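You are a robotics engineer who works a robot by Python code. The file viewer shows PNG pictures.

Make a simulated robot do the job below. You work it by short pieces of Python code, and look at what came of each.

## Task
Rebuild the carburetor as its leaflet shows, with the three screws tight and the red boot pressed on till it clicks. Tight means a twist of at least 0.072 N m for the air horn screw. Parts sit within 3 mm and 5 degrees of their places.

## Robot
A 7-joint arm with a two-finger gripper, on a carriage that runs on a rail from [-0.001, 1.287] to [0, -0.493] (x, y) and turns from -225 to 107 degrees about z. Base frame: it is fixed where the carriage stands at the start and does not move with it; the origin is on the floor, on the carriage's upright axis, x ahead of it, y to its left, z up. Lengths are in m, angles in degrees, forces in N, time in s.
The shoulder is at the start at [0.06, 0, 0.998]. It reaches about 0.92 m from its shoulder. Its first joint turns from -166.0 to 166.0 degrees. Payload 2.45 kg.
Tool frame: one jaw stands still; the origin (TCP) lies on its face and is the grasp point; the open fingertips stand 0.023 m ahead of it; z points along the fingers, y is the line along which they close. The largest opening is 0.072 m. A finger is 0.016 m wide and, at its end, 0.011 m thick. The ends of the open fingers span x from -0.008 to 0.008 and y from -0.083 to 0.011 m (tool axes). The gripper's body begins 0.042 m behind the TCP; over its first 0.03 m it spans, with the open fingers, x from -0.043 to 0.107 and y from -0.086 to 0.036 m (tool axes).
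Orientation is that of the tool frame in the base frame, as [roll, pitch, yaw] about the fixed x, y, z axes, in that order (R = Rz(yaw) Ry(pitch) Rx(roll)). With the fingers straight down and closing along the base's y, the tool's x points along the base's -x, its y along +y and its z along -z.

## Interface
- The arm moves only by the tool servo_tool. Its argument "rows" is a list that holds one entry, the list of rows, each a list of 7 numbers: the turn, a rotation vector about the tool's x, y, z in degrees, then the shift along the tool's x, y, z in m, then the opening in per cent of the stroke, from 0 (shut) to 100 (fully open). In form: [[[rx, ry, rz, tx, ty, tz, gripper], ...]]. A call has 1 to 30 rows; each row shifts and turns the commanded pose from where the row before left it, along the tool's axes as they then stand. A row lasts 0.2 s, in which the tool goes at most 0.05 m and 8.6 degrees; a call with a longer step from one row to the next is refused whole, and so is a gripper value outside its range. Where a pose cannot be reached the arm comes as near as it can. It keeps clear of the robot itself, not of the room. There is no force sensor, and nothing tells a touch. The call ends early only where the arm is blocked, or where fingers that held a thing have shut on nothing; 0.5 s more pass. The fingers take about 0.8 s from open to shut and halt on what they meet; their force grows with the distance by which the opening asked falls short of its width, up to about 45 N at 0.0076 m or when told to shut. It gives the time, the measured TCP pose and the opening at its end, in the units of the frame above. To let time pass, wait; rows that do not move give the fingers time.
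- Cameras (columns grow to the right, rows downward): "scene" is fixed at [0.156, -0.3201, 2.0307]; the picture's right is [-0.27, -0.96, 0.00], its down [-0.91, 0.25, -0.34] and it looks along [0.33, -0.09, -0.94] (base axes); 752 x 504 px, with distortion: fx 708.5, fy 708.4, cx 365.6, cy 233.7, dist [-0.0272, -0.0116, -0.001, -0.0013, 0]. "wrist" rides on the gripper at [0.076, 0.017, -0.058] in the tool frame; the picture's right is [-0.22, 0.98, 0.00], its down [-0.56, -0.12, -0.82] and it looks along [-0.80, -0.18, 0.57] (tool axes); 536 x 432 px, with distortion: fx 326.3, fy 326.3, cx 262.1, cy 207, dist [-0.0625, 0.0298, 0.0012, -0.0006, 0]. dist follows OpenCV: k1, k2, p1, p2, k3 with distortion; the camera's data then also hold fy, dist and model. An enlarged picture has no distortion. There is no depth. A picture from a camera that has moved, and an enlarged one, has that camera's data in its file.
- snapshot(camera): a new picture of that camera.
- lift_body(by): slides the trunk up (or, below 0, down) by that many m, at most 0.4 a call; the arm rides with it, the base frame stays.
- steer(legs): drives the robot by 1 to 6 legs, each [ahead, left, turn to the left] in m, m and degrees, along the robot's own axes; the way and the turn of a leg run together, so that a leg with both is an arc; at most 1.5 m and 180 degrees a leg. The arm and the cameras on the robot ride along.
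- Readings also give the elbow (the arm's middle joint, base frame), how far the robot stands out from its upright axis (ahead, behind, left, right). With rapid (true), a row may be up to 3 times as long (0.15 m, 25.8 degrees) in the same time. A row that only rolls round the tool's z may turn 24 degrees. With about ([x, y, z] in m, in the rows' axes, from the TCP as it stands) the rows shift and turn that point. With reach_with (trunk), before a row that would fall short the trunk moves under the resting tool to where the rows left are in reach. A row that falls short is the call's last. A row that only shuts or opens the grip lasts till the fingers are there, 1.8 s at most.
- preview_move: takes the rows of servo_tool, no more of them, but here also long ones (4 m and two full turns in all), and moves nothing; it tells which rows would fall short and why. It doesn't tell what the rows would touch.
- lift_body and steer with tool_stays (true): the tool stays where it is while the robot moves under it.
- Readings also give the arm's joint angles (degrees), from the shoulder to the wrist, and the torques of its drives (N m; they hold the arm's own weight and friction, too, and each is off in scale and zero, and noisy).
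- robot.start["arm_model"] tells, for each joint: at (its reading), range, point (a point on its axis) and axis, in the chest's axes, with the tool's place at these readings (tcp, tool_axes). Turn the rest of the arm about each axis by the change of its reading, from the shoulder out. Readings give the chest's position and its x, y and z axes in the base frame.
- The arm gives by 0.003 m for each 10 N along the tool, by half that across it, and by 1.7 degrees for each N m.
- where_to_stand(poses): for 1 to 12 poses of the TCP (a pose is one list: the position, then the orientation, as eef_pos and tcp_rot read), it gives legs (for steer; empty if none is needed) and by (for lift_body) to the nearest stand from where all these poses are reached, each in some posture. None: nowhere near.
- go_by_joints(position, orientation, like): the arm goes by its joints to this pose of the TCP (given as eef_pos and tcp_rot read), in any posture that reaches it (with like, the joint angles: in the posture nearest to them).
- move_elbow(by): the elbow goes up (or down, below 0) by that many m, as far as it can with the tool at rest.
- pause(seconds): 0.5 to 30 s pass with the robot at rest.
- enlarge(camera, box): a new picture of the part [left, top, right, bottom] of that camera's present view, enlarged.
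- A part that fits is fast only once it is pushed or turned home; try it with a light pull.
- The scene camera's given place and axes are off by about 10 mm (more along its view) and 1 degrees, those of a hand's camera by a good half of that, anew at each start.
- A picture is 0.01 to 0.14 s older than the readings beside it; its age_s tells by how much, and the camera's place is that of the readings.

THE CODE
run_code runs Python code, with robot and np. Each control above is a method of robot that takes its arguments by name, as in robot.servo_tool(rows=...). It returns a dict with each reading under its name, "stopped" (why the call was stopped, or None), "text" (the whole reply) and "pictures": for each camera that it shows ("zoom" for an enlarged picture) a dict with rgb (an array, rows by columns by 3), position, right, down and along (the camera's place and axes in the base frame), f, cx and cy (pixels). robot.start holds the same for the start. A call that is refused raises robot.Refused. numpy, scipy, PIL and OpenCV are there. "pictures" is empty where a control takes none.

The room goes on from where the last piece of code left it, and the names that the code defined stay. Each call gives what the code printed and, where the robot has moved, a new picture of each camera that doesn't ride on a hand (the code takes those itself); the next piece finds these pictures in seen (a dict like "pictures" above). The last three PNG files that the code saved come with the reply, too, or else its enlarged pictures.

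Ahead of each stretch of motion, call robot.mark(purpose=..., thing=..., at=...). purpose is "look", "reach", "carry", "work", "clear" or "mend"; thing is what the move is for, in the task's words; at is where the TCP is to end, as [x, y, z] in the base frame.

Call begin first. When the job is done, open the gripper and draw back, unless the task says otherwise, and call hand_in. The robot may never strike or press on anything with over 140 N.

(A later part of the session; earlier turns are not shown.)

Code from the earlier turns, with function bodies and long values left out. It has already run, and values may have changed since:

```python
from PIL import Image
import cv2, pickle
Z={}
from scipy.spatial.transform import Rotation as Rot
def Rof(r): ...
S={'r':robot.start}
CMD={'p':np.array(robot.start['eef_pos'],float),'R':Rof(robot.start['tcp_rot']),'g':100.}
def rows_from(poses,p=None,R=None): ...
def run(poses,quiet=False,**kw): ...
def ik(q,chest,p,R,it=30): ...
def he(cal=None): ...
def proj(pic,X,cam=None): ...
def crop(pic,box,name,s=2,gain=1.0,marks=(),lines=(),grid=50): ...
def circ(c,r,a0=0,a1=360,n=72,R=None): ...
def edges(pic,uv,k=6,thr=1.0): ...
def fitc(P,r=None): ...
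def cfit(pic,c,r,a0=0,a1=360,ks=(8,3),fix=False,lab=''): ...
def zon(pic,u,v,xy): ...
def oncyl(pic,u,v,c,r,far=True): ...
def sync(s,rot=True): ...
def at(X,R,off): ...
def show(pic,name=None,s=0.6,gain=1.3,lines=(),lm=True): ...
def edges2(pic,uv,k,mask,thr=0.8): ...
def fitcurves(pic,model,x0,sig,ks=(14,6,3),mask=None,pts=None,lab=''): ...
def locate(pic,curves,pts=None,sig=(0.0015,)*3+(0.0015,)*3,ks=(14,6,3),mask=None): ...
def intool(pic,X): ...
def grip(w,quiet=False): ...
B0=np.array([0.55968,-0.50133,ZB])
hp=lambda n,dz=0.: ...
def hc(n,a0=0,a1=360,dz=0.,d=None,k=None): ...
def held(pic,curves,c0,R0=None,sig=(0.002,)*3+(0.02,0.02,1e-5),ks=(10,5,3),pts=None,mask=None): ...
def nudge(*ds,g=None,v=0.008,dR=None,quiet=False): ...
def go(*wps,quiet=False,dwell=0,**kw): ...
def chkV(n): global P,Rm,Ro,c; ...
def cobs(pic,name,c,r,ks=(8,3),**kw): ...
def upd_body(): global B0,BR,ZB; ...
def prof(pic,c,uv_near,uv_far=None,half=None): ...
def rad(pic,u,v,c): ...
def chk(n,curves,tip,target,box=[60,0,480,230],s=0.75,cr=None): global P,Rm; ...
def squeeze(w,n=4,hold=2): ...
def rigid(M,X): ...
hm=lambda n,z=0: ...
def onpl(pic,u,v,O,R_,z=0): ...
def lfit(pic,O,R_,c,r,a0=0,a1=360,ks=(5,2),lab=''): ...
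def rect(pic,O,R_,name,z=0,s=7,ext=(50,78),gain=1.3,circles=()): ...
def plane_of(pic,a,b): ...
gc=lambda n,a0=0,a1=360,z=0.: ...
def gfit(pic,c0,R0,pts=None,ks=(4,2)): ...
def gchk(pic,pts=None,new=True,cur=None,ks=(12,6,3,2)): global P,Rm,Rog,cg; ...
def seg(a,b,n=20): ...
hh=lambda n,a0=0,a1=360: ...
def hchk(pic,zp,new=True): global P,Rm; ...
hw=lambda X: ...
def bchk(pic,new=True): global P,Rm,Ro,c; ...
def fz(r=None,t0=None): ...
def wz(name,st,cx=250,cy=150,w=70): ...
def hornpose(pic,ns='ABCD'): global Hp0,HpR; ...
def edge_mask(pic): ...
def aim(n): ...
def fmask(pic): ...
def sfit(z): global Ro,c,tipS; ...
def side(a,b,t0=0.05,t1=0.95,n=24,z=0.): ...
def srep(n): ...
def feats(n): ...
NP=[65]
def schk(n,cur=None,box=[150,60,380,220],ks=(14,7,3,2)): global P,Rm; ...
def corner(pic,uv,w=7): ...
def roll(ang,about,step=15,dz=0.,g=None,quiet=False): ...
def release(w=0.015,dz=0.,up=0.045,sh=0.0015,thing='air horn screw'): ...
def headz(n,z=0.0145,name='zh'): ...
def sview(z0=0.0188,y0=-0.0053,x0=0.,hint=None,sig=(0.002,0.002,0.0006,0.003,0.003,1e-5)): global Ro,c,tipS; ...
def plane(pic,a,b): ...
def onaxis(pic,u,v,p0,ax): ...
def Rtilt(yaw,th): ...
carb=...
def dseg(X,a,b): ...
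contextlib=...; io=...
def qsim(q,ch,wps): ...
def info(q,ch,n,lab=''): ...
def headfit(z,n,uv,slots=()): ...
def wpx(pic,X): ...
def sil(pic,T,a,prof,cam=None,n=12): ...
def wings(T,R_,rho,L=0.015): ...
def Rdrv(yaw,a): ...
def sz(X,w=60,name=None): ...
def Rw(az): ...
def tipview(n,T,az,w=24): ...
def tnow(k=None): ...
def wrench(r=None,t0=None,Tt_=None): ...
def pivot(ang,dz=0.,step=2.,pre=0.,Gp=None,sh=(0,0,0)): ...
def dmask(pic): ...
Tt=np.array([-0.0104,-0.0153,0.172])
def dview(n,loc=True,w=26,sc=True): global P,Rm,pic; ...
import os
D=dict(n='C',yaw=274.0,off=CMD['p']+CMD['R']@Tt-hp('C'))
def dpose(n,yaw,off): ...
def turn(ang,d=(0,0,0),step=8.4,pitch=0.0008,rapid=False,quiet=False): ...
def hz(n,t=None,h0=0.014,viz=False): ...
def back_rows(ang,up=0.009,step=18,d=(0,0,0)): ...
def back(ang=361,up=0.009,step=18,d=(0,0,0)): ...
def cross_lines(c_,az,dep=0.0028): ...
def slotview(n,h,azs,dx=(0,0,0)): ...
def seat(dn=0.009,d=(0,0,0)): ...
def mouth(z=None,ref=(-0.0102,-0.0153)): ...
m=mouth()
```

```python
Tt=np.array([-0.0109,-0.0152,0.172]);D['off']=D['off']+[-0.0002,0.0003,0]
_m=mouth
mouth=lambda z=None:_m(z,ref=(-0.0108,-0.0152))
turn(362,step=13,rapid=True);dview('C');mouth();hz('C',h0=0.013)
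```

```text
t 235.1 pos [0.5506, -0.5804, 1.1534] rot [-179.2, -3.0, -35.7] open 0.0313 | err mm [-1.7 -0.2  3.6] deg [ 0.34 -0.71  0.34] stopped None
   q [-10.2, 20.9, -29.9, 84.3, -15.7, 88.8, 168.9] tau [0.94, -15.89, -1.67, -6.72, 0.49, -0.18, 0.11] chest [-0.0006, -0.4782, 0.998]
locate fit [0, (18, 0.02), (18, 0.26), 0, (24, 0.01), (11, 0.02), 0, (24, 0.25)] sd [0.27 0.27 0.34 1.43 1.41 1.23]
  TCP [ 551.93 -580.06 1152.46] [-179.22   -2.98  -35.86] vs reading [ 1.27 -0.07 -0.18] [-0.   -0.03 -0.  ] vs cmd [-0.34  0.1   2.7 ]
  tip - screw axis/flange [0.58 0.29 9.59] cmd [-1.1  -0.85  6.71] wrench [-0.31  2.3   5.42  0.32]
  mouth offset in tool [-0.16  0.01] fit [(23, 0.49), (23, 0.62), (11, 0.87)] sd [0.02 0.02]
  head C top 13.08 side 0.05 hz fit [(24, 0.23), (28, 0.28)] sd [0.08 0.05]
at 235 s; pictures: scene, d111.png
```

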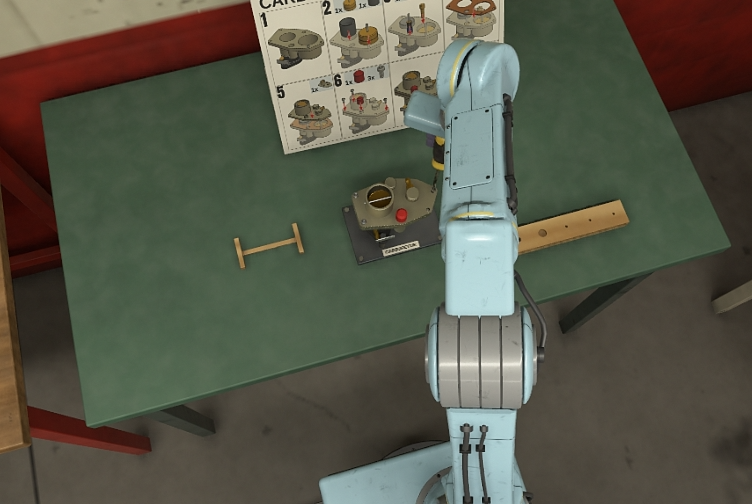

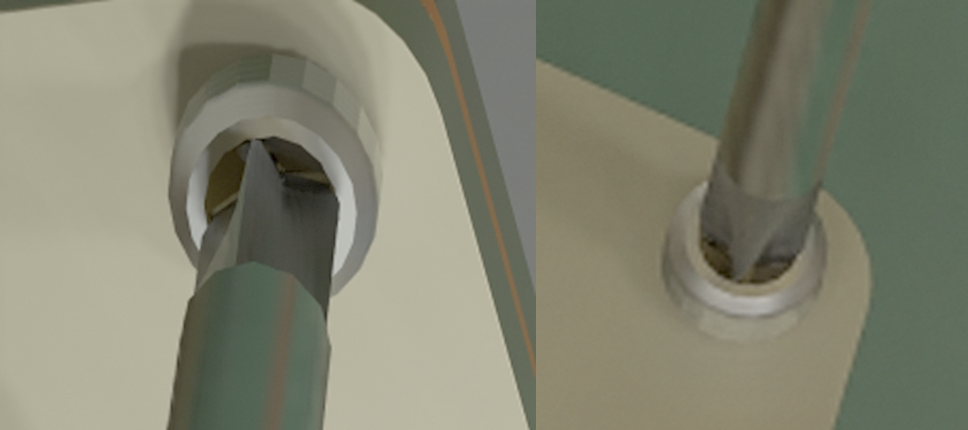

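```python
def reseat(ang=362,step=18,up=0.009,d=(0,0,0)):
    ps,off=back_rows(ang,up,step,d);y=D['yaw']+ang
    ps+=[dpose(D['n'],y,off-[0,0,up*k]) for k in(0.15,0.5,0.8,1)]
    r=run(ps,rapid=True);D['yaw']=y;D['off']=off-[0,0,up];dview(D['n']);m=mouth()
    return abs(m[0]+0.05)<0.35 and abs(m[1])<0.35
if reseat():
    turn(361,step=13,rapid=True);dview('C');mouth();hz('C',h0=0.0123)
```

```text
t 241.1 pos [0.5533, -0.5795, 1.1531] rot [-179.5, -2.8, -33.8] open 0.0313 | err mm [0.5 0.9 3.3] deg [ 0.23 -0.37  0.22] stopped None
   q [38.0, 22.7, 39.1, 83.8, -42.5, 90.6, -171.4] tau [1.12, -15.81, 2.66, -6.01, 0.53, -0.17, 0.06] chest [-0.0005, -0.4782, 0.9981]
locate fit [0, (13, 0.2), (24, 0.28), 0, (24, 0.0), (10, 0.01), 0, (24, 0.25)] sd [0.26 0.27 0.33 1.43 1.41 1.25]
  TCP [ 553.57 -580.2  1152.71] [-179.47   -2.77  -33.86] vs reading [ 0.25 -0.45  0.08] [-0.   -0.01 -0.01] vs cmd [0.79 0.18 2.95]
  tip - screw axis/flange [0.74 0.17 9.77] cmd [-1.1  -0.85  6.71] wrench [-1.44  0.7   8.96  0.11]
  mouth offset in tool [-0.25 -0.01] fit [(23, 0.44), (24, 0.58), (9, 1.46)] sd [0.02 0.02]
t 247.3 pos [0.553, -0.5801, 1.1505] rot [-179.4, -2.9, -34.3] open 0.0313 | err mm [0.5 0.2 1.5] deg [ 0.25 -0.51  0.73] stopped None
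   q [-9.9, 21.0, -29.6, 84.0, -15.7, 89.1, 167.4] tau [0.43, -14.57, -1.63, -6.01, 0.35, -0.1, 0.09] chest [0.0017, -0.4785, 0.9975]
locate fit [0, (16, 0.21), (24, 0.47), 0, (24, 0.03), (10, 0.25), 0, (24, 0.25)] sd [0.26 0.27 0.34 1.43 1.41 1.24]
  TCP [ 552.95 -580.26 1151.53] [-179.31   -2.88  -34.39] vs reading [ 0.58 -0.18  0.29] [ 0.01 -0.02 -0.  ] vs cmd [0.43 0.01 2.57]
  tip - screw axis/flange [0.8  0.25 8.64] cmd [-1.1  -0.85  5.91] wrench [0.12 2.32 7.56 0.3 ]
  mouth offset in tool [-0.46  0.07] fit [(24, 0.45), (22, 0.79), (16, 1.02)] sd [0.02 0.02]
  head C top 12.20 side 0.09 hz fit [(24, 0.37), (29, 0.47)] sd [0.09 0.05]
at 247 s; pictures: scene, d112.png, d113.png
```

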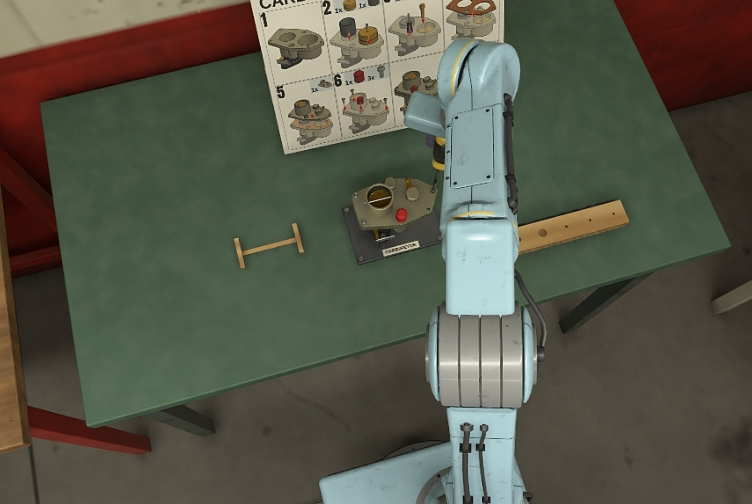

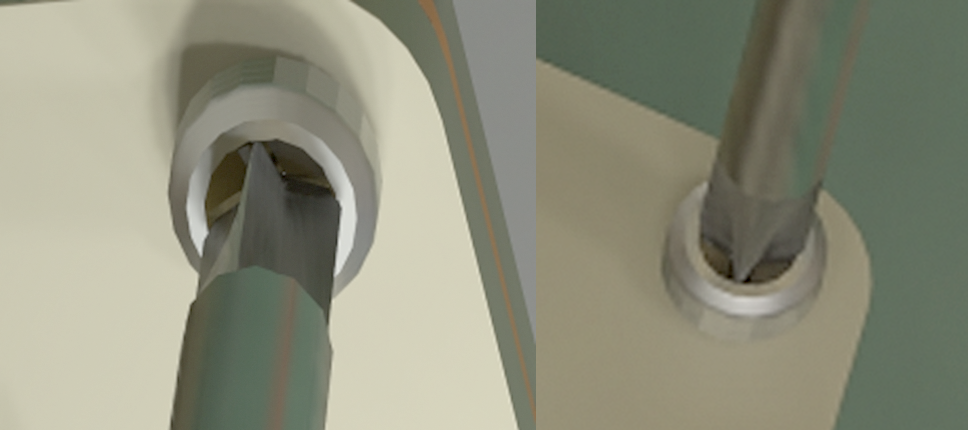

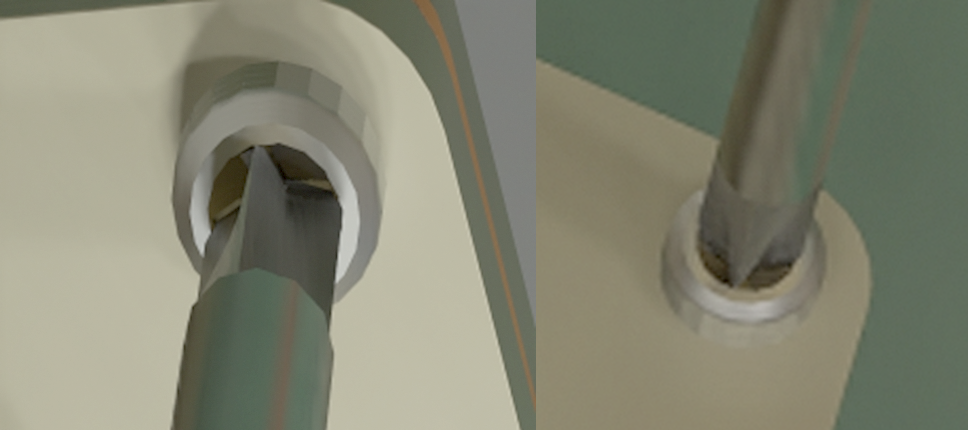

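```python
mouth=lambda z=None:_m(z,ref=(Tt[0]+0.0001,Tt[1]))
Tt=Tt+[-0.00045,0.00005,0]
def creep(tot,step=16,lim=0.21):
    for i in range(int(round(tot/step))):
        r=turn(step,quiet=True);t7=r['joint torques'][6]
        print('yaw %.0f'%D['yaw'],'tau',r['joint torques'],'yawerr %.1f'%Rot.from_matrix(Rof(r['tcp_rot'])@CMD['R'].T).as_rotvec(degrees=True)[2],'dz %.1f'%((r['eef_pos'][2]-CMD['p'][2])*1000),'open',r['opening'],'t',r['time'])
        if t7>lim: return True
    return False
if reseat(361):
    turn(80);creep(64);dview('C');mouth();hz('C',h0=0.012)
```

```text
t 253.3 pos [0.5542, -0.579, 1.1514] rot [-179.7, -2.8, -33.9] open 0.0313 | err mm [1.  1.6 2.4] deg [ 0.06 -0.25  0.11] stopped None
   q [37.7, 22.8, 38.9, 83.7, -42.6, 90.7, -171.3] tau [0.06, -14.02, 2.22, -6.13, 0.35, -0.27, 0.05] chest [0.0016, -0.4785, 0.9977]
locate fit [0, (13, 0.2), (23, 0.29), 0, (24, 0.02), (10, 0.01), 0, (24, 0.25)] sd [0.26 0.27 0.33 1.43 1.41 1.25]
  TCP [ 554.01 -579.69 1151.92] [-179.63   -2.84  -33.97] vs reading [ 0.62 -0.38  0.35] [ 0.   -0.02 -0.04] vs cmd [0.83 0.9  2.94]
  tip - screw axis/flange [0.7  0.36 8.91] cmd [-1.1  -0.85  5.91] wrench [-1.93  0.96 10.9   0.09]
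  mouth offset in tool [-0.15  0.12] fit [(24, 0.42), (22, 0.94), (17, 1.05)] sd [0.02 0.02]
t 255.9 pos [0.5428, -0.5619, 1.1501] rot [-179.5, -2.6, -113.6] open 0.0313 | err mm [-0.6  0.8  1.3] deg [-0.14 -0.37  0.42] stopped None
   q [25.5, 20.0, 23.9, 84.5, -38.5, 92.9, -95.1] tau [0.92, -15.87, 0.75, -6.83, 0.22, -0.35, -0.03] chest [0.0016, -0.4784, 0.9975]
yaw 230 tau [0.27, -14.52, 1.46, -5.69, 0.51, -0.29, 0.12] yawerr 0.4 dz 2.5 open 0.0313 t 256.9
yaw 214 tau [0.46, -15.11, 0.84, -6.08, 0.33, -0.25, 0.04] yawerr 0.6 dz 2.7 open 0.0313 t 257.9
yaw 198 tau [1.11, -14.13, 0.36, -6.34, 0.08, -0.16, 0.12] yawerr 0.6 dz 1.9 open 0.0313 t 258.8
yaw 182 tau [1.32, -16.2, 0.78, -6.36, 0.27, -0.18, 0.19] yawerr 0.7 dz 2.7 open 0.0313 t 259.8
locate fit [0, (4, 0.27), (9, 0.25), (18, 0.49), 0, 0, 0, 0] sd [0.46 0.34 0.72 1.43 1.45 1.48]
  TCP [ 554.72 -549.68 1151.64] [-179.94   -2.2  -177.38] vs reading [-0.6  -0.2  -0.09] [-0.    0.01  0.  ] vs cmd [-0.23  0.81  2.98]
  tip - screw axis/flange [0.09 0.21 8.58] cmd [-1.1  -0.85  5.59] wrench [-0.53  2.48  7.64  0.28]
  mouth offset in tool [-0.26  0.06] fit [(24, 0.39), (21, 1.1), (23, 0.88)] sd [0.02 0.02]
  head C top 11.98 side 0.08 hz fit [(24, 0.25), (30, 0.26)] sd [0.08 0.05]
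at 260 s; pictures: scene, d114.png, d115.png
```

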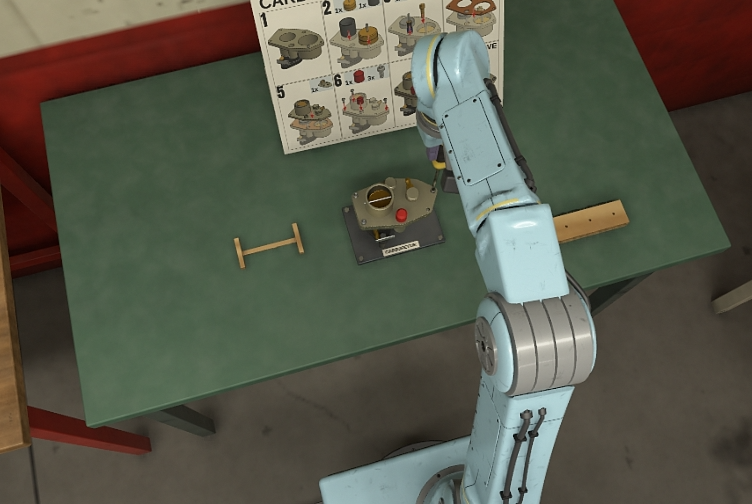

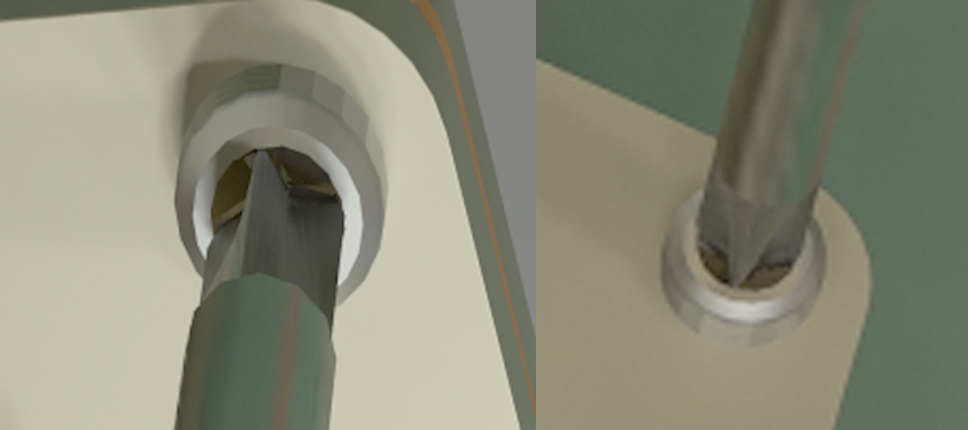

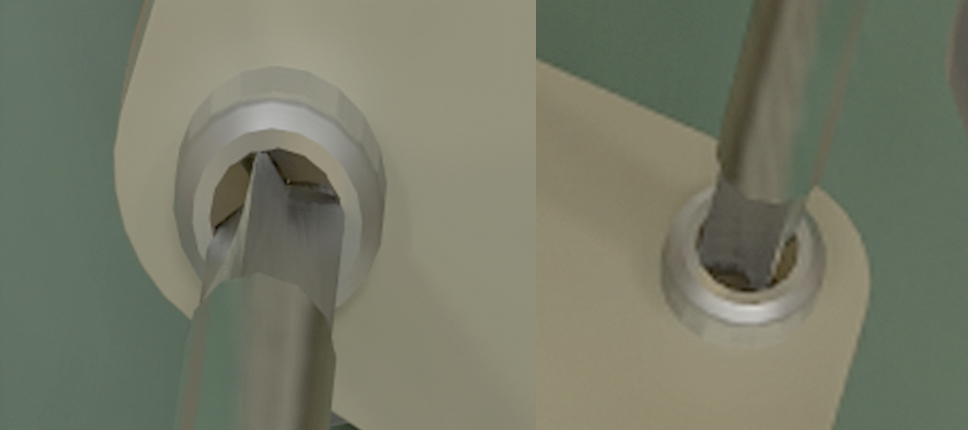

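```python
creep(16);dview('C');mouth();hz('C',h0=0.012)
```

```text
yaw 166 tau [1.72, -16.27, 0.2, -6.12, 0.23, -0.31, 0.43] yawerr 0.9 dz 3.5 open 0.0313 t 260.8
locate fit [0, (1, 0.2), (10, 0.25), (21, 0.44), 0, 0, 0, 0] sd [0.43 0.35 0.74 1.43 1.45 1.48]
  TCP [ 559.71 -548.93 1151.74] [-179.93   -2.47  166.85] vs reading [-0.05  0.18 -0.01] [ 0.01 -0.   -0.01] vs cmd [0.37 1.04 3.12]
  tip - screw axis/flange [-0.03  0.2   8.67] cmd [-1.1  -0.85  5.55] wrench [-1.    2.88  8.39  0.54]
  mouth offset in tool [-0.24  0.05] fit [(24, 0.38), (21, 1.07), (22, 1.28)] sd [0.02 0.02]
  head C top 12.00 side 0.07 hz fit [(24, 0.25), (28, 0.26)] sd [0.08 0.05]
at 261 s; pictures: scene, d116.png
```

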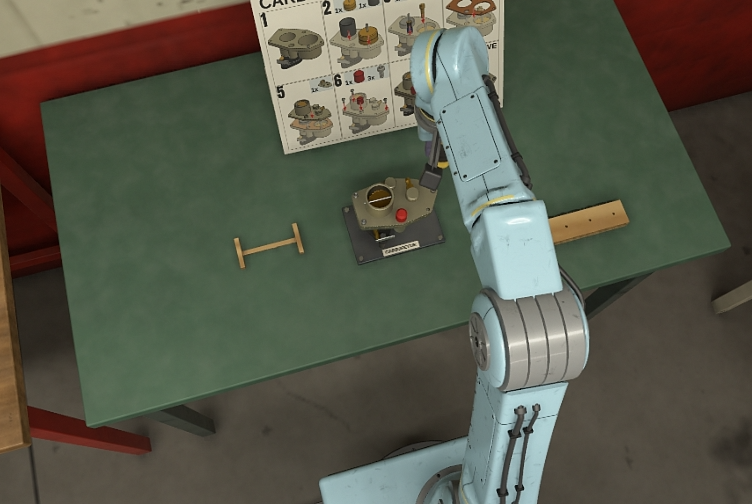

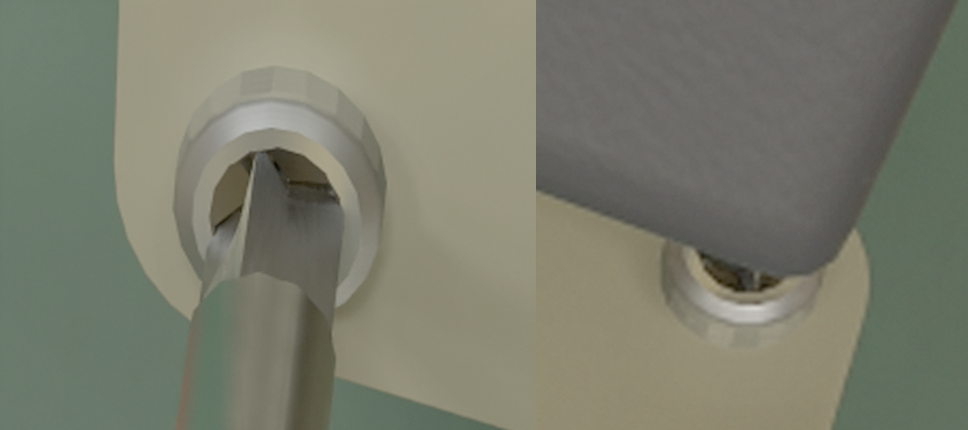

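```python
Tt=Tt+[-0.0002,0.00005,0];Gt=np.array([-0.003,-0.0156,0.0105]);aT=(Tt-Gt)/np.linalg.norm(Tt-Gt)
def transfer(n,yaw,ztip,via,step=13):
    a=hp(D['n'])+D['off'];bias=D['off']*[1,1,0];b=hp(n,ztip)+bias
    W=[a+[0,0,0.009]]+[hw(np.array(v)/1000.)+bias for v in via]+[b+[0,0,0.012],b]
    W=np.array(W);L=np.r_[0,np.cumsum(np.linalg.norm(np.diff(W,axis=0),axis=1))]
    N=max(int(np.ceil(abs(yaw-D['yaw'])/step))+2,int(np.ceil(L[-1]/0.014))+2);w=np.r_[0.5,np.ones(N-3),0.65,0.3];s=np.cumsum(w)/w.sum()
    ps=[dpose(D['n'],D['yaw']+1.5,D['off']+[0,0,0.002]),dpose(D['n'],D['yaw']+2,D['off']+[0,0,0.009])]
    for k in s:
        X=np.array([np.interp(k*L[-1],L,W[:,j]) for j in range(3)]);ps.append(dpose(n,D['yaw']+2+(yaw-D['yaw']-2)*k,X-hp(n)))
    return ps,b-hp(n)
ps,off=transfer('A',348,0.0185,[(-2,-58,24),(-14,-18,43),(-24,45,43),(-24,60,34)])
print(len(ps),robot.preview_move(rows=[rows_from(ps)])['text'])
q=np.array(S['r']['joint angles']);ch=np.array(S['r']['chest position'])
for i,(p_,R_,g_) in enumerate(ps):
    q,e=ik(q,ch,p_,R_,it=300);print(np.round(q),'%.4f'%e,np.round((p_+R_@Tt-B0)*1000),'%.3f'%dseg(carb,p_+R_@Gt,p_+R_@Tt))
```

```text
18 every row is in reach
[ 15.  22.  10.  80. -33.  98. -23.] 0.0000 [ -1. -65.   8.] 0.003
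[ 15.  22.  10.  78. -34.  99. -24.] 0.0000 [ -1. -65.  15.] 0.003
[ 15.  22.  11.  78. -35. 100. -30.] 0.0000 [ -2. -63.  20.] 0.006
[ 16.  21.  13.  78. -37. 102. -42.] 0.0000 [ -3. -59.  31.] 0.016
[ 17.  20.  15.  79. -38. 102. -53.] 0.0000 [ -6. -49.  36.] 0.018
[ 18.  19.  17.  80. -39. 102. -64.] 0.0000 [ -9. -39.  41.] 0.020
[ 18.  18.  20.  81. -40. 102. -75.] 0.0000 [-12. -29.  46.] 0.024
[ 19.  17.  22.  81. -41. 102. -86.] 0.0000 [-15. -19.  51.] 0.026
[ 20.  16.  24.  82. -41. 101. -96.] 0.0000 [-17.  -7.  51.] 0.019
[  21.   16.   26.   83.  -41.  100. -106.] 0.0000 [-18.   4.  51.] 0.012
[  21.   15.   28.   84.  -41.   99. -117.] 0.0000 [-20.  16.  51.] 0.010
[  22.   15.   30.   85.  -41.   98. -128.] 0.0000 [-22.  27.  51.] 0.010
[  23.   15.   32.   85.  -41.   97. -138.] 0.0000 [-24.  39.  51.] 0.010
[  24.   15.   34.   85.  -40.   96. -149.] 0.0000 [-25.  50.  47.] 0.012
[  24.   16.   37.   86.  -40.   94. -159.] 0.0000 [-25.  59.  41.] 0.017
[  26.   17.   39.   88.  -40.   92. -170.] 0.0000 [-25.  59.  30.] 0.017
[  37.   21.   55.   88.  -46.   92. -172.] 0.0000 [-25.  59.  22.] 0.016
[  42.   24.   64.   89.  -51.   93. -172.] 0.0000 [-25.  59.  18.] 0.012
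at 261 s; pictures: scene
```

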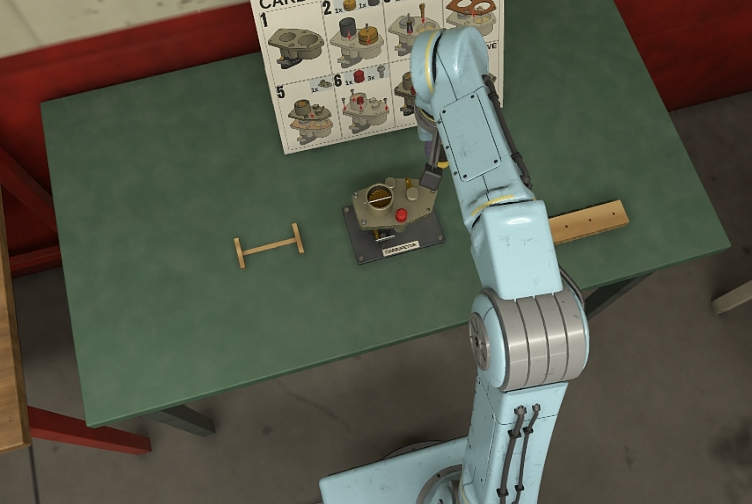

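```python
ps,off=transfer('A',258,0.0190,[(-2,-58,24),(-14,-18,44),(-24,48,44),(-24,60,36)],step=8)
robot.mark(purpose='carry',thing='screwdriver',at=(ps[-1][0]-[0,0,0.009]).tolist())
run(ps);D.update(n='A',yaw=258.,off=off);dview('A',w=34);hz('A',h0=0.015)
```

```text
t 264.6 pos [0.5184, -0.4402, 1.161] rot [-179.7, -2.9, -101.9] open 0.0313 | err mm [-0.9  0.7 -1.1] deg [ 0.1  -0.15  0.11] stopped None
   q [16.0, 15.9, 29.1, 89.5, -38.4, 92.8, -91.7] tau [0.9, -16.86, 1.77, -8.62, 0.17, -0.23, 0.02] chest [-0.0008, -0.4801, 0.9985]
locate fit [(21, 0.24), 0, 0, 0, 0, 0, 0, 0] sd [1.   0.36 0.78 1.45 1.5  1.46]
  TCP [ 518.52 -440.38 1160.84] [-179.65   -2.91 -101.92] vs reading [-0.   -0.39 -0.08] [-0.01  0.01 -0.02] vs cmd [-0.75  0.57 -1.24]
  tip - screw axis/flange [-1.25  0.   17.81] cmd [-1.1  -0.85 19.  ] wrench [-1.59  1.89  3.5   0.08]
  head A top 14.99 side 0.11 hz fit [(24, 0.27), (29, 0.25)] sd [0.1  0.05]
at 265 s; pictures: scene, d117.png
```

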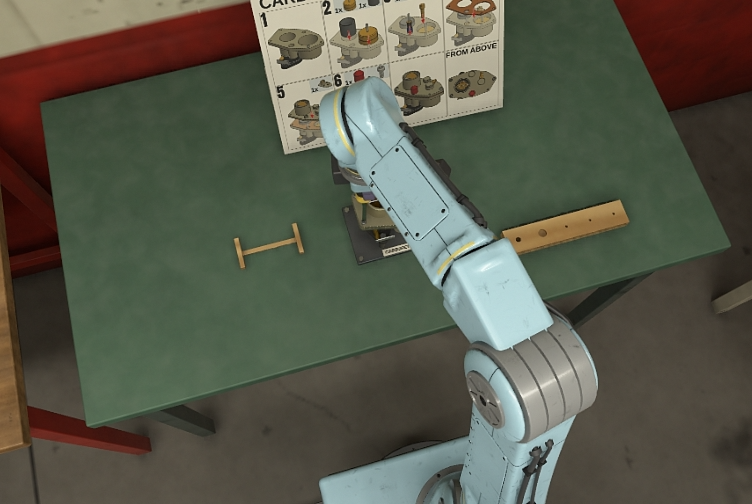

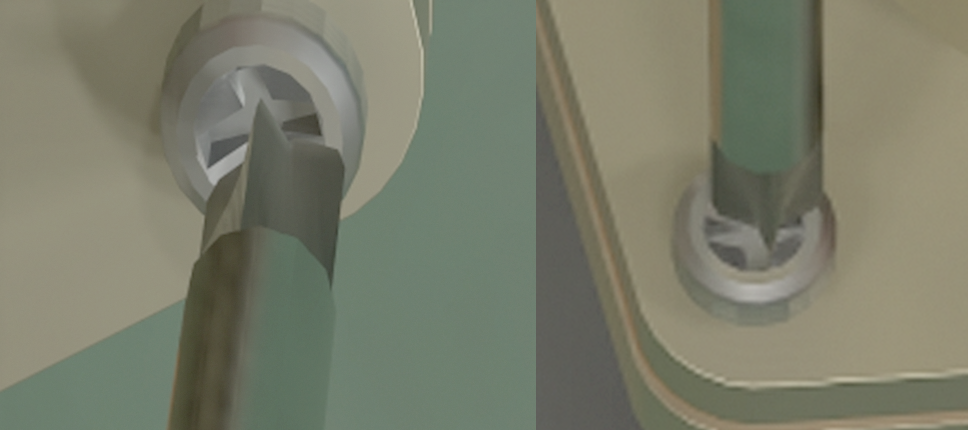

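```python
def seat2(d,z):
    d=np.array([d[0],d[1],0])/1000.;o=D['off']+d;dn=o[2]-z
    ps=[dpose(D['n'],D['yaw'],o-[0,0,dn*k]) for k in(0.05,0.2,0.5,0.8,1)];run(ps);D['off']=o-[0,0,dn]
seat2([1.3,0.3],0.0088);dview('A');m=mouth();hz('A',h0=0.015)
```

```text
t 265.9 pos [0.5203, -0.4392, 1.1543] rot [-179.8, -3.0, -101.8] open 0.0313 | err mm [-0.3  1.4  2.4] deg [ 0.03 -0.03  0.21] stopped None
   q [15.8, 16.4, 29.0, 90.0, -38.3, 91.8, -90.9] tau [0.36, -12.52, 1.68, -5.99, 0.09, -0.61, 0.05] chest [-0.0013, -0.4802, 0.9987]
locate fit [(21, 0.23), 0, 0, 0, 0, 0, 0, 0] sd [1.   0.36 0.78 1.45 1.5  1.46]
  TCP [ 520.5  -439.43 1154.02] [-179.84   -3.05 -101.9 ] vs reading [-0.   -0.14 -0.03] [-0.    0.01 -0.02] vs cmd [-0.08  1.22  2.13]
  tip - screw axis/flange [ 0.06  0.65 10.93] cmd [ 0.2  -0.55  8.8 ] wrench [-3.37  1.84 13.3   0.08]
  mouth offset in tool [0.16 0.15] fit [(24, 0.45), (21, 0.85), (15, 1.13)] sd [0.02 0.02]
  head A top 14.99 side 0.11 hz fit [(24, 0.36), (28, 0.29)] sd [0.09 0.05]
at 266 s; pictures: scene, d118.png
```

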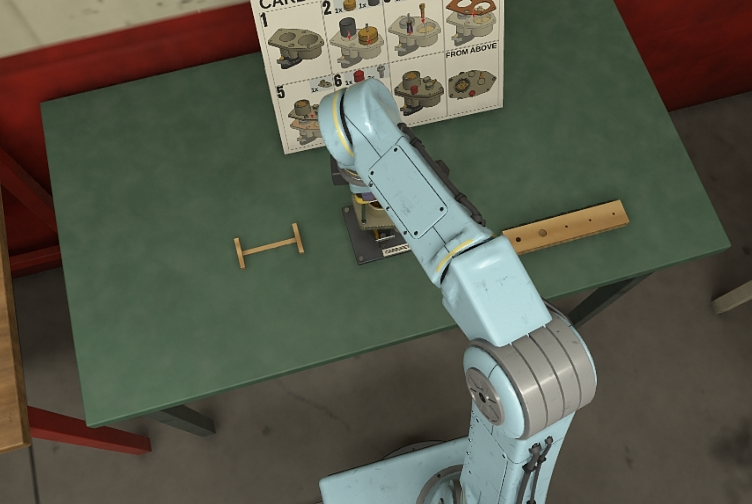

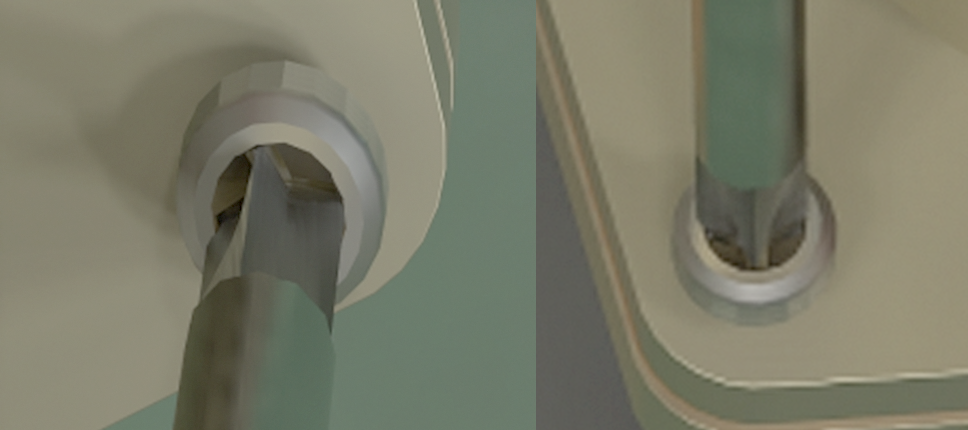

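```python
robot.mark(purpose='work',thing='air horn screw',at=(hp('A',0.181)).tolist())
turn(280,step=13,rapid=True,d=(-0.6,-0.3,0.2));dview('A');mouth();hz('A',h0=0.0144);TOT=280
back(361);dview('A')
```

```text
t 271.1 pos [0.5317, -0.4549, 1.1539] rot [-179.7, -3.3, -21.4] open 0.0313 | err mm [-0.5  2.3  2.4] deg [ 0.01 -0.3   0.61] stopped None
   q [-24.9, 15.8, -27.4, 90.6, -18.2, 85.6, 172.8] tau [0.65, -14.94, -0.21, -6.77, 0.65, -0.09, 0.02] chest [0.0011, -0.4786, 0.9981]
locate fit [(2, 0.05), 0, 0, 0, 0, 0, (10, 0.25), 0] sd [0.33 0.37 0.76 1.45 1.45 1.49]
  TCP [ 531.81 -455.83 1153.43] [-179.67   -3.43  -21.37] vs reading [ 0.97  0.06 -0.16] [ 0.   -0.02 -0.  ] vs cmd [-0.37  1.39  1.97]
  tip - screw axis/flange [ 0.35  0.58 10.38] cmd [-0.4  -0.85  8.38] wrench [-1.08  1.33  7.25  0.2 ]
  mouth offset in tool [0.03 0.09] fit [(21, 0.27), (15, 0.95), (16, 1.24)] sd [0.02 0.02]
  head A top 14.38 side 0.09 hz fit [(24, 0.31), (29, 0.47)] sd [0.1  0.05]
t 276.5 pos [0.5318, -0.4563, 1.1622] rot [-179.8, -3.1, -20.5] open 0.0313 | err mm [-0.6  1.   1.7] deg [-0.   -0.07  0.51] stopped None
   q [23.5, 16.8, 35.4, 89.0, -37.4, 88.7, -172.7] tau [0.5, -15.88, 1.33, -8.43, 0.32, -0.26, 0.06] chest [0.0014, -0.4782, 0.9977]
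locate fit [0, 0, 0, 0, 0, 0, (6, 0.0), 0] sd [0.41 0.98 0.78 1.5  1.45 1.5 ]
  TCP [ 532.37 -456.54 1161.26] [-179.72   -3.19  -20.62] vs reading [ 0.59 -0.12 -0.12] [-0.   -0.01 -0.  ] vs cmd [-0.07  0.73  0.79]
  tip - screw axis/flange [-0.01  0.04 18.19] cmd [-0.4  -0.85 17.38] wrench [-1.94  1.26  5.28  0.15]
at 276 s; pictures: scene, d119.png, d120.png
```

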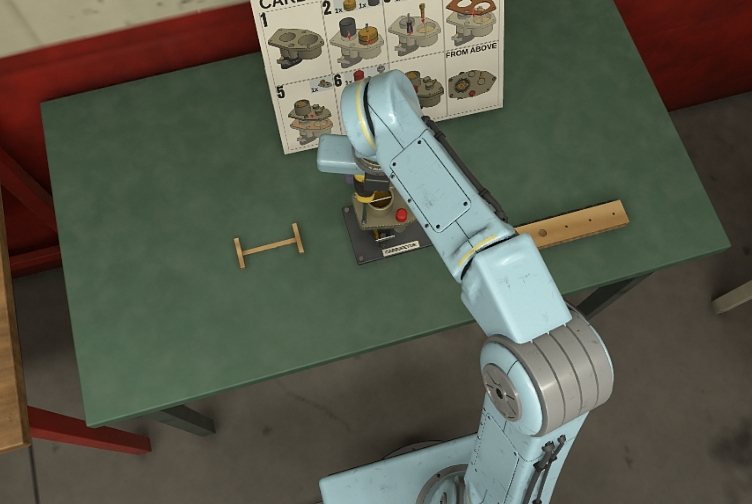

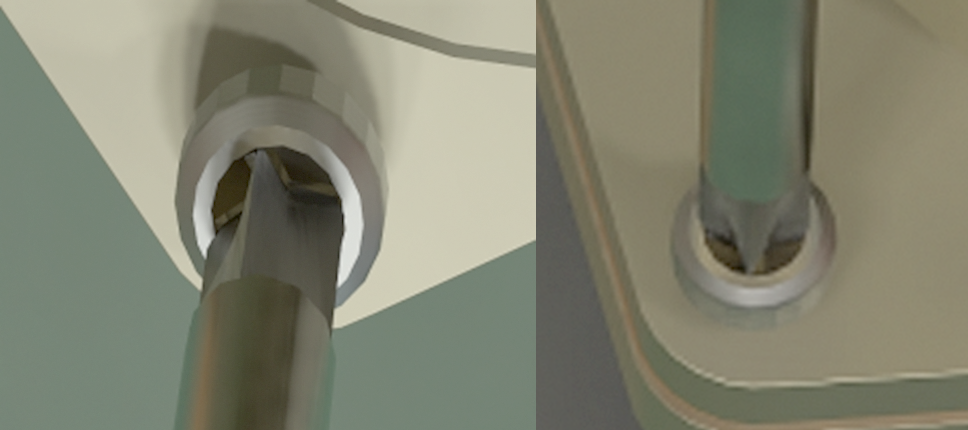

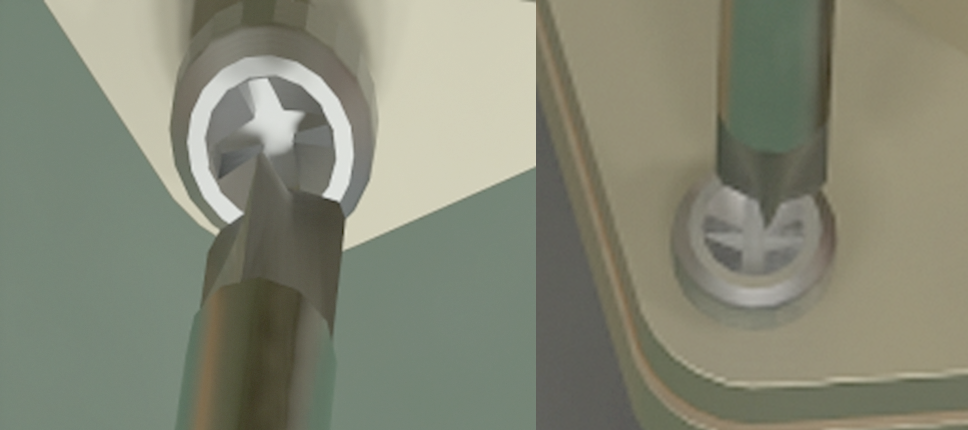

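```python
seat(d=(0.2,0.5,0));dview('A');m=mouth()
if abs(m[0])<0.4 and abs(m[1])<0.4:
    turn(361,step=13,rapid=True);dview('A');m=mouth();hz('A',h0=0.0136);TOT+=360;Tt=Tt+[m[0]/1000,m[1]/1000,0]
    if reseat(361):
        turn(361,step=13,rapid=True);dview('A');m=mouth();hz('A',h0=0.0128);TOT+=360;Tt=Tt+[m[0]/1000,m[1]/1000,0]
print(TOT,Tt)
```

```text
t 277.3 pos [0.5334, -0.4556, 1.1543] rot [-179.8, -3.0, -20.6] open 0.0313 | err mm [0.8 1.2 2.8] deg [0.03 0.02 0.41] stopped None
   q [23.2, 17.2, 35.2, 89.9, -37.2, 87.4, -171.7] tau [1.39, -15.1, 2.33, -7.03, 0.4, -0.28, 0.11] chest [0.0013, -0.4784, 0.9978]
locate fit [(2, 0.04), 0, 0, 0, 0, 0, (11, 0.24), 0] sd [0.34 0.37 0.76 1.45 1.45 1.49]
  TCP [ 533.72 -456.27 1153.26] [-179.72   -2.96  -20.62] vs reading [ 1.16 -0.05 -0.22] [-0.   -0.03 -0.  ] vs cmd [1.08 0.5  1.8 ]
  tip - screw axis/flange [ 0.68  0.55 10.21] cmd [-0.2  -0.35  8.38] wrench [-2.12  0.82  8.46  0.18]
  mouth offset in tool [-0.36  0.17] fit [(24, 0.66), (23, 0.67), (7, 1.0)] sd [0.02 0.02]
t 283.5 pos [0.534, -0.4546, 1.1527] rot [-179.7, -3.0, -21.5] open 0.0313 | err mm [1.6 2.1 2. ] deg [ 0.13 -0.02  0.51] stopped None
   q [-22.7, 15.9, -24.8, 90.2, -18.9, 86.0, 173.3] tau [0.51, -15.79, 0.33, -8.34, 0.95, 0.18, 0.04] chest [0.0015, -0.4785, 0.9986]
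locate fit [(3, 0.05), 0, 0, 0, 0, 0, (10, 0.21), 0] sd [0.33 0.36 0.76 1.45 1.45 1.49]
  TCP [ 533.33 -456.31 1152.48] [-179.71   -3.02  -21.55] vs reading [ 0.33 -0.48 -0.15] [-0.01 -0.01 -0.  ] vs cmd [0.95 0.4  1.82]
  tip - screw axis/flange [0.74 0.41 9.43] cmd [-0.2  -0.35  7.58] wrench [-0.64  0.45  3.59  0.22]
  mouth offset in tool [-0.47 -0.  ] fit [(24, 0.24), (19, 1.02), (14, 1.34)] sd [0.02 0.02]
  head A top 13.60 side 0.07 hz fit [(24, 0.49), (29, 0.52)] sd [0.1  0.05]
t 289.7 pos [0.5333, -0.4573, 1.1547] rot [-179.7, -3.1, -20.6] open 0.0313 | err mm [ 0.2 -0.4  4. ] deg [ 0.09 -0.11  0.41] stopped None
   q [23.3, 17.2, 35.3, 90.0, -37.1, 87.1, -171.8] tau [0.66, -15.11, 2.44, -7.95, 0.55, -0.34, 0.03] chest [0.0012, -0.4785, 0.9985]
locate fit [(2, 0.18), 0, 0, 0, 0, 0, (11, 0.24), 0] sd [0.34 0.37 0.76 1.45 1.45 1.49]
  TCP [ 534.2  -456.73 1154.33] [-179.64   -3.03  -20.5 ] vs reading [ 1.03  0.69 -0.06] [ 0.02 -0.02 -0.  ] vs cmd [1.11 0.22 3.65]
  tip - screw axis/flange [ 0.98  0.42 11.27] cmd [-0.2  -0.35  7.58] wrench [-2.38  0.28  7.03  0.1 ]
  mouth offset in tool [-0.03  0.44] fit [(24, 0.45), (21, 0.71), (12, 1.4)] sd [0.02 0.02]
640 [-0.012  -0.0151  0.172 ]
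at 290 s; pictures: scene, d121.png, d122.png, d123.png
```

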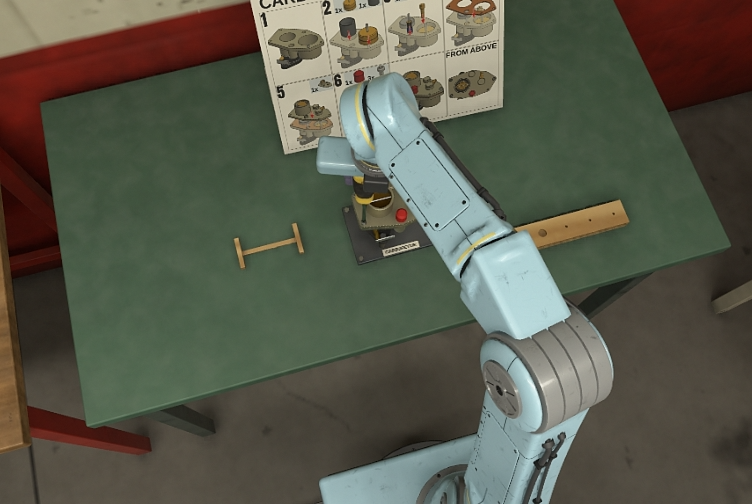

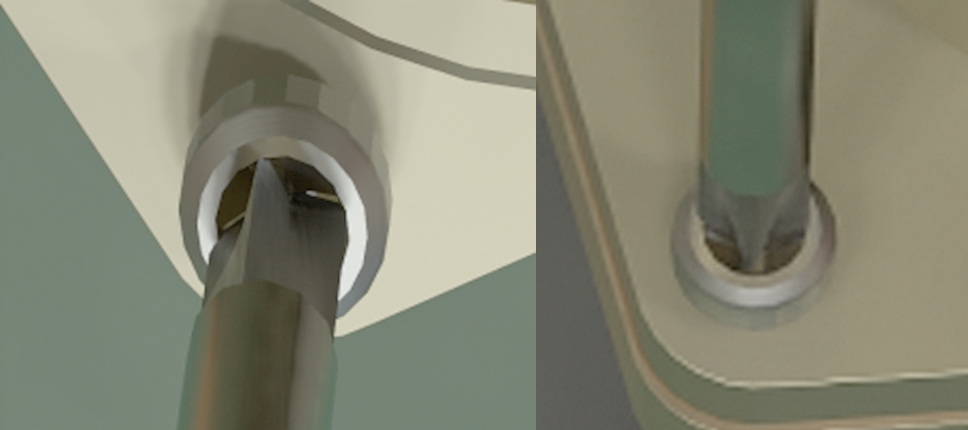

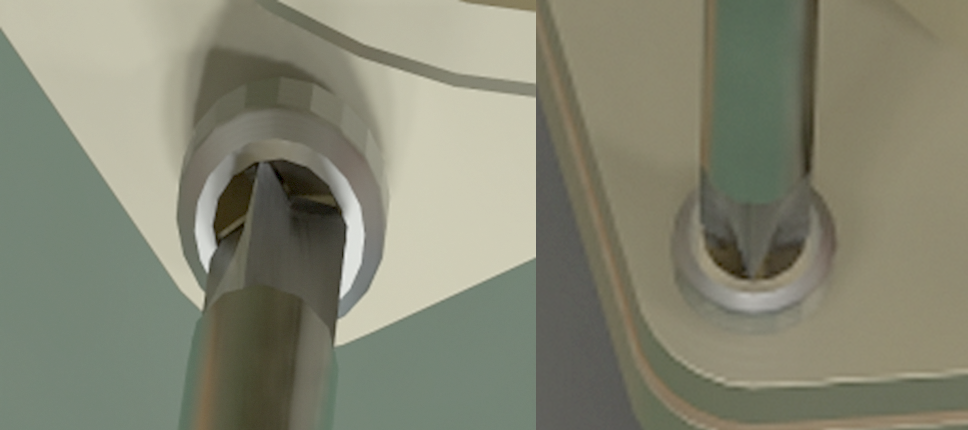

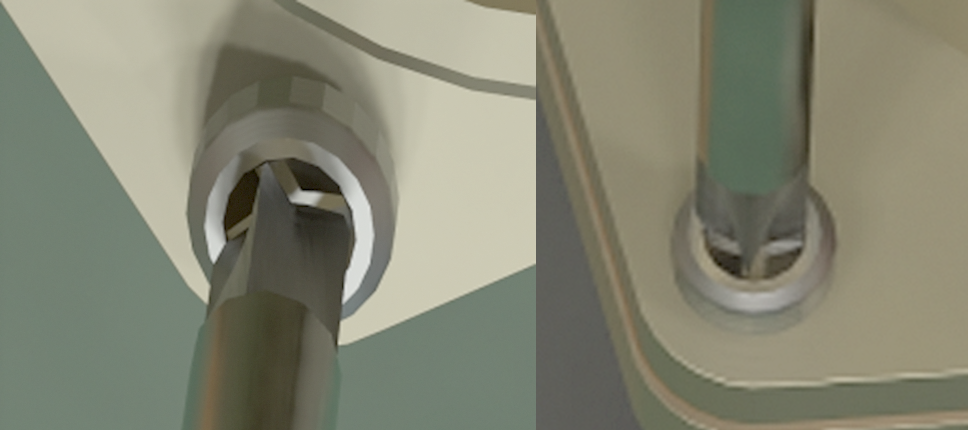

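```python
turn(16,d=(-0.7,-0.3,0));dview('A');m=mouth();hz('A',h0=0.0136)
```

```text
t 290.6 pos [0.5285, -0.4529, 1.1535] rot [-179.9, -3.4, -36.2] open 0.0313 | err mm [0.3 2.9 2.9] deg [-0.28 -0.25  0.8 ] stopped None
   q [21.0, 16.2, 32.6, 90.8, -36.8, 87.1, -156.2] tau [1.24, -15.67, 2.36, -6.93, 0.71, -0.23, 0.01] chest [0.0015, -0.4782, 0.9984]
locate fit [(5, 0.0), 0, 0, 0, 0, 0, (5, 0.02), 0] sd [0.31 0.37 0.76 1.45 1.45 1.5 ]
  TCP [ 528.93 -453.89 1153.5 ] [-179.86   -3.44  -36.26] vs reading [ 0.86 -0.16 -0.15] [-0.   -0.02 -0.  ] vs cmd [0.75 1.95 2.86]
  tip - screw axis/flange [ 0.6   0.57 10.37] cmd [-0.9  -0.65  7.54] wrench [-1.96  0.2   8.04  0.09]
  mouth offset in tool [0.14 0.25] fit [(24, 0.52), (24, 0.71), (8, 1.58)] sd [0.02 0.02]
  head A top 13.52 side 0.12 hz fit [(24, 0.49), (30, 0.28)] sd [0.09 0.05]
at 291 s; pictures: scene, d124.png
```

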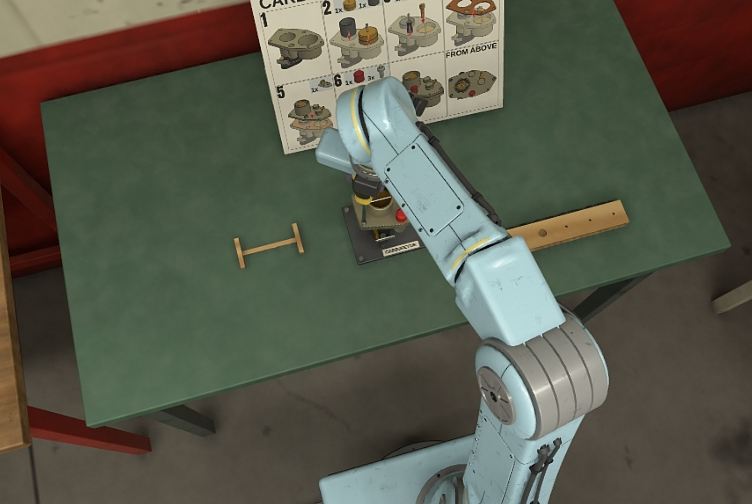

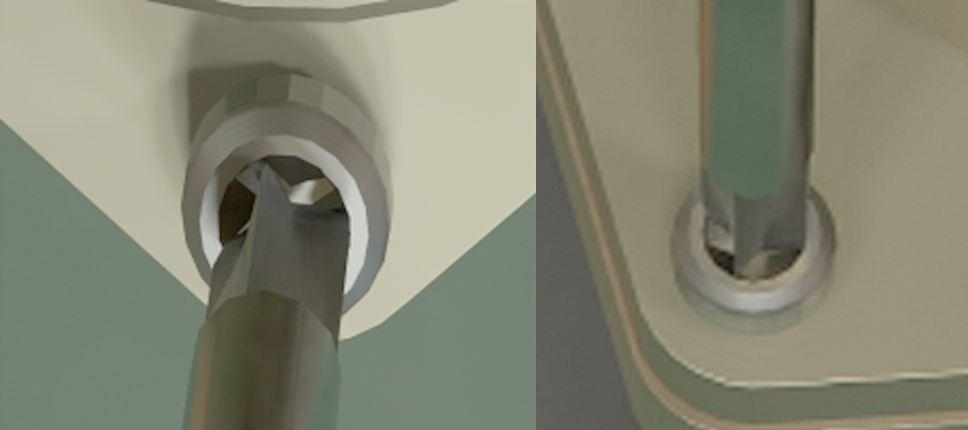

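```python
turn(95,step=7.5,pitch=0);dview('A');m=mouth();hz('A',h0=0.0136)
```

```text
t 293.9 pos [0.5214, -0.4318, 1.1537] rot [-179.6, -2.7, -131.5] open 0.0313 | err mm [-0.3  1.5  3.1] deg [ 0.1  -0.39  0.52] stopped None
   q [6.9, 16.2, 18.3, 88.8, -35.0, 93.0, -64.4] tau [1.26, -16.65, 1.64, -8.51, 0.31, -0.05, -0.06] chest [0.0012, -0.4783, 0.9985]
locate fit [(9, 0.07), (1, 0.22), 0, 0, 0, 0, 0, 0] sd [0.55 0.3  0.73 1.45 1.44 1.49]
  TCP [ 522.17 -432.39 1154.07] [-179.59   -2.85 -131.47] vs reading [ 0.42 -0.4   0.11] [-0.01 -0.01 -0.  ] vs cmd [0.47 0.91 3.42]
  tip - screw axis/flange [ 0.54  0.34 11.03] cmd [-0.9  -0.65  7.54] wrench [-0.82  1.83  3.44  0.03]
  mouth offset in tool [0.36 0.15] fit [(24, 0.42), (23, 0.48), (11, 1.07)] sd [0.02 0.02]
  head A top 13.55 side 0.12 hz fit [(24, 0.38), (30, 0.37)] sd [0.09 0.05]
at 294 s; pictures: scene, d125.png
```

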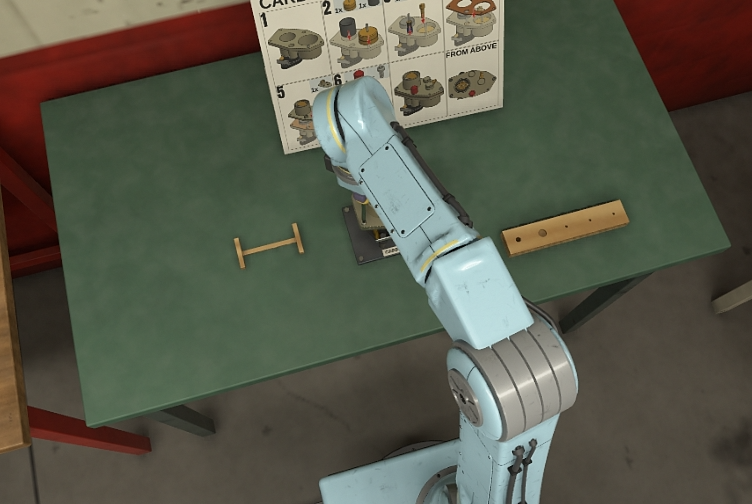

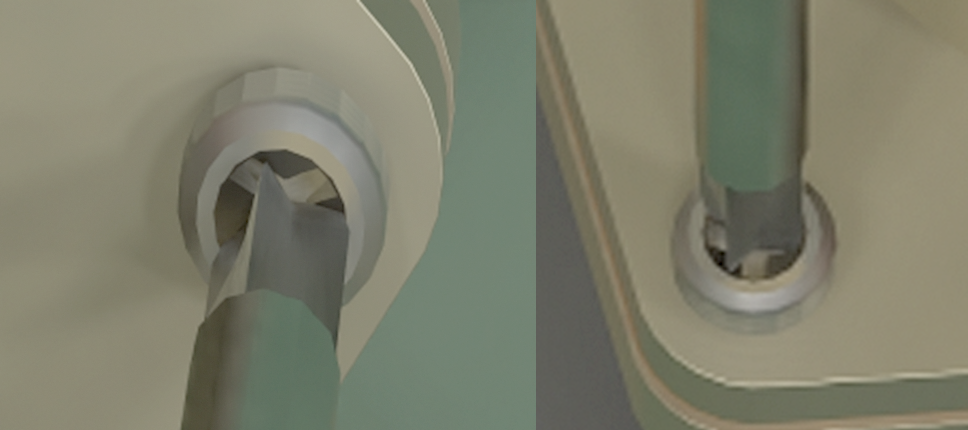

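```python
turn(-22.5,pitch=0,quiet=True);seat2([0,0],D['off'][2]-0.0037);dview('A');m=mouth();hz('A',h0=0.0136)
```

```text
t 296.2 pos [0.5193, -0.439, 1.1531] rot [-179.5, -2.8, -109.0] open 0.0313 | err mm [-0.3  0.1  6.2] deg [ 0.11 -0.38  0.52] stopped None
   q [10.0, 15.6, 21.2, 90.3, -35.3, 90.9, -85.8] tau [0.97, -13.34, 1.45, -6.1, 0.7, -0.28, 0.01] chest [0.001, -0.4785, 0.9986]
locate fit [(20, 0.25), 0, 0, 0, 0, 0, 0, 0] sd [1.   0.35 0.78 1.45 1.5  1.46]
  TCP [ 519.12 -439.32 1153.3 ] [-179.6    -2.64 -108.96] vs reading [-0.   -0.24 -0.05] [-0.01  0.   -0.01] vs cmd [-0.43 -0.19  6.35]
  tip - screw axis/flange [-0.28  0.21 10.28] cmd [-0.9  -0.65  3.84] wrench [-2.39  0.77 11.88  0.12]
  mouth offset in tool [-0.05  0.04] fit [(24, 0.36), (20, 0.83), (19, 0.92)] sd [0.02 0.02]
  head A top 13.55 side 0.13 hz fit [(24, 0.49), (30, 0.48)] sd [0.1  0.05]
at 296 s; pictures: scene, d126.png
```

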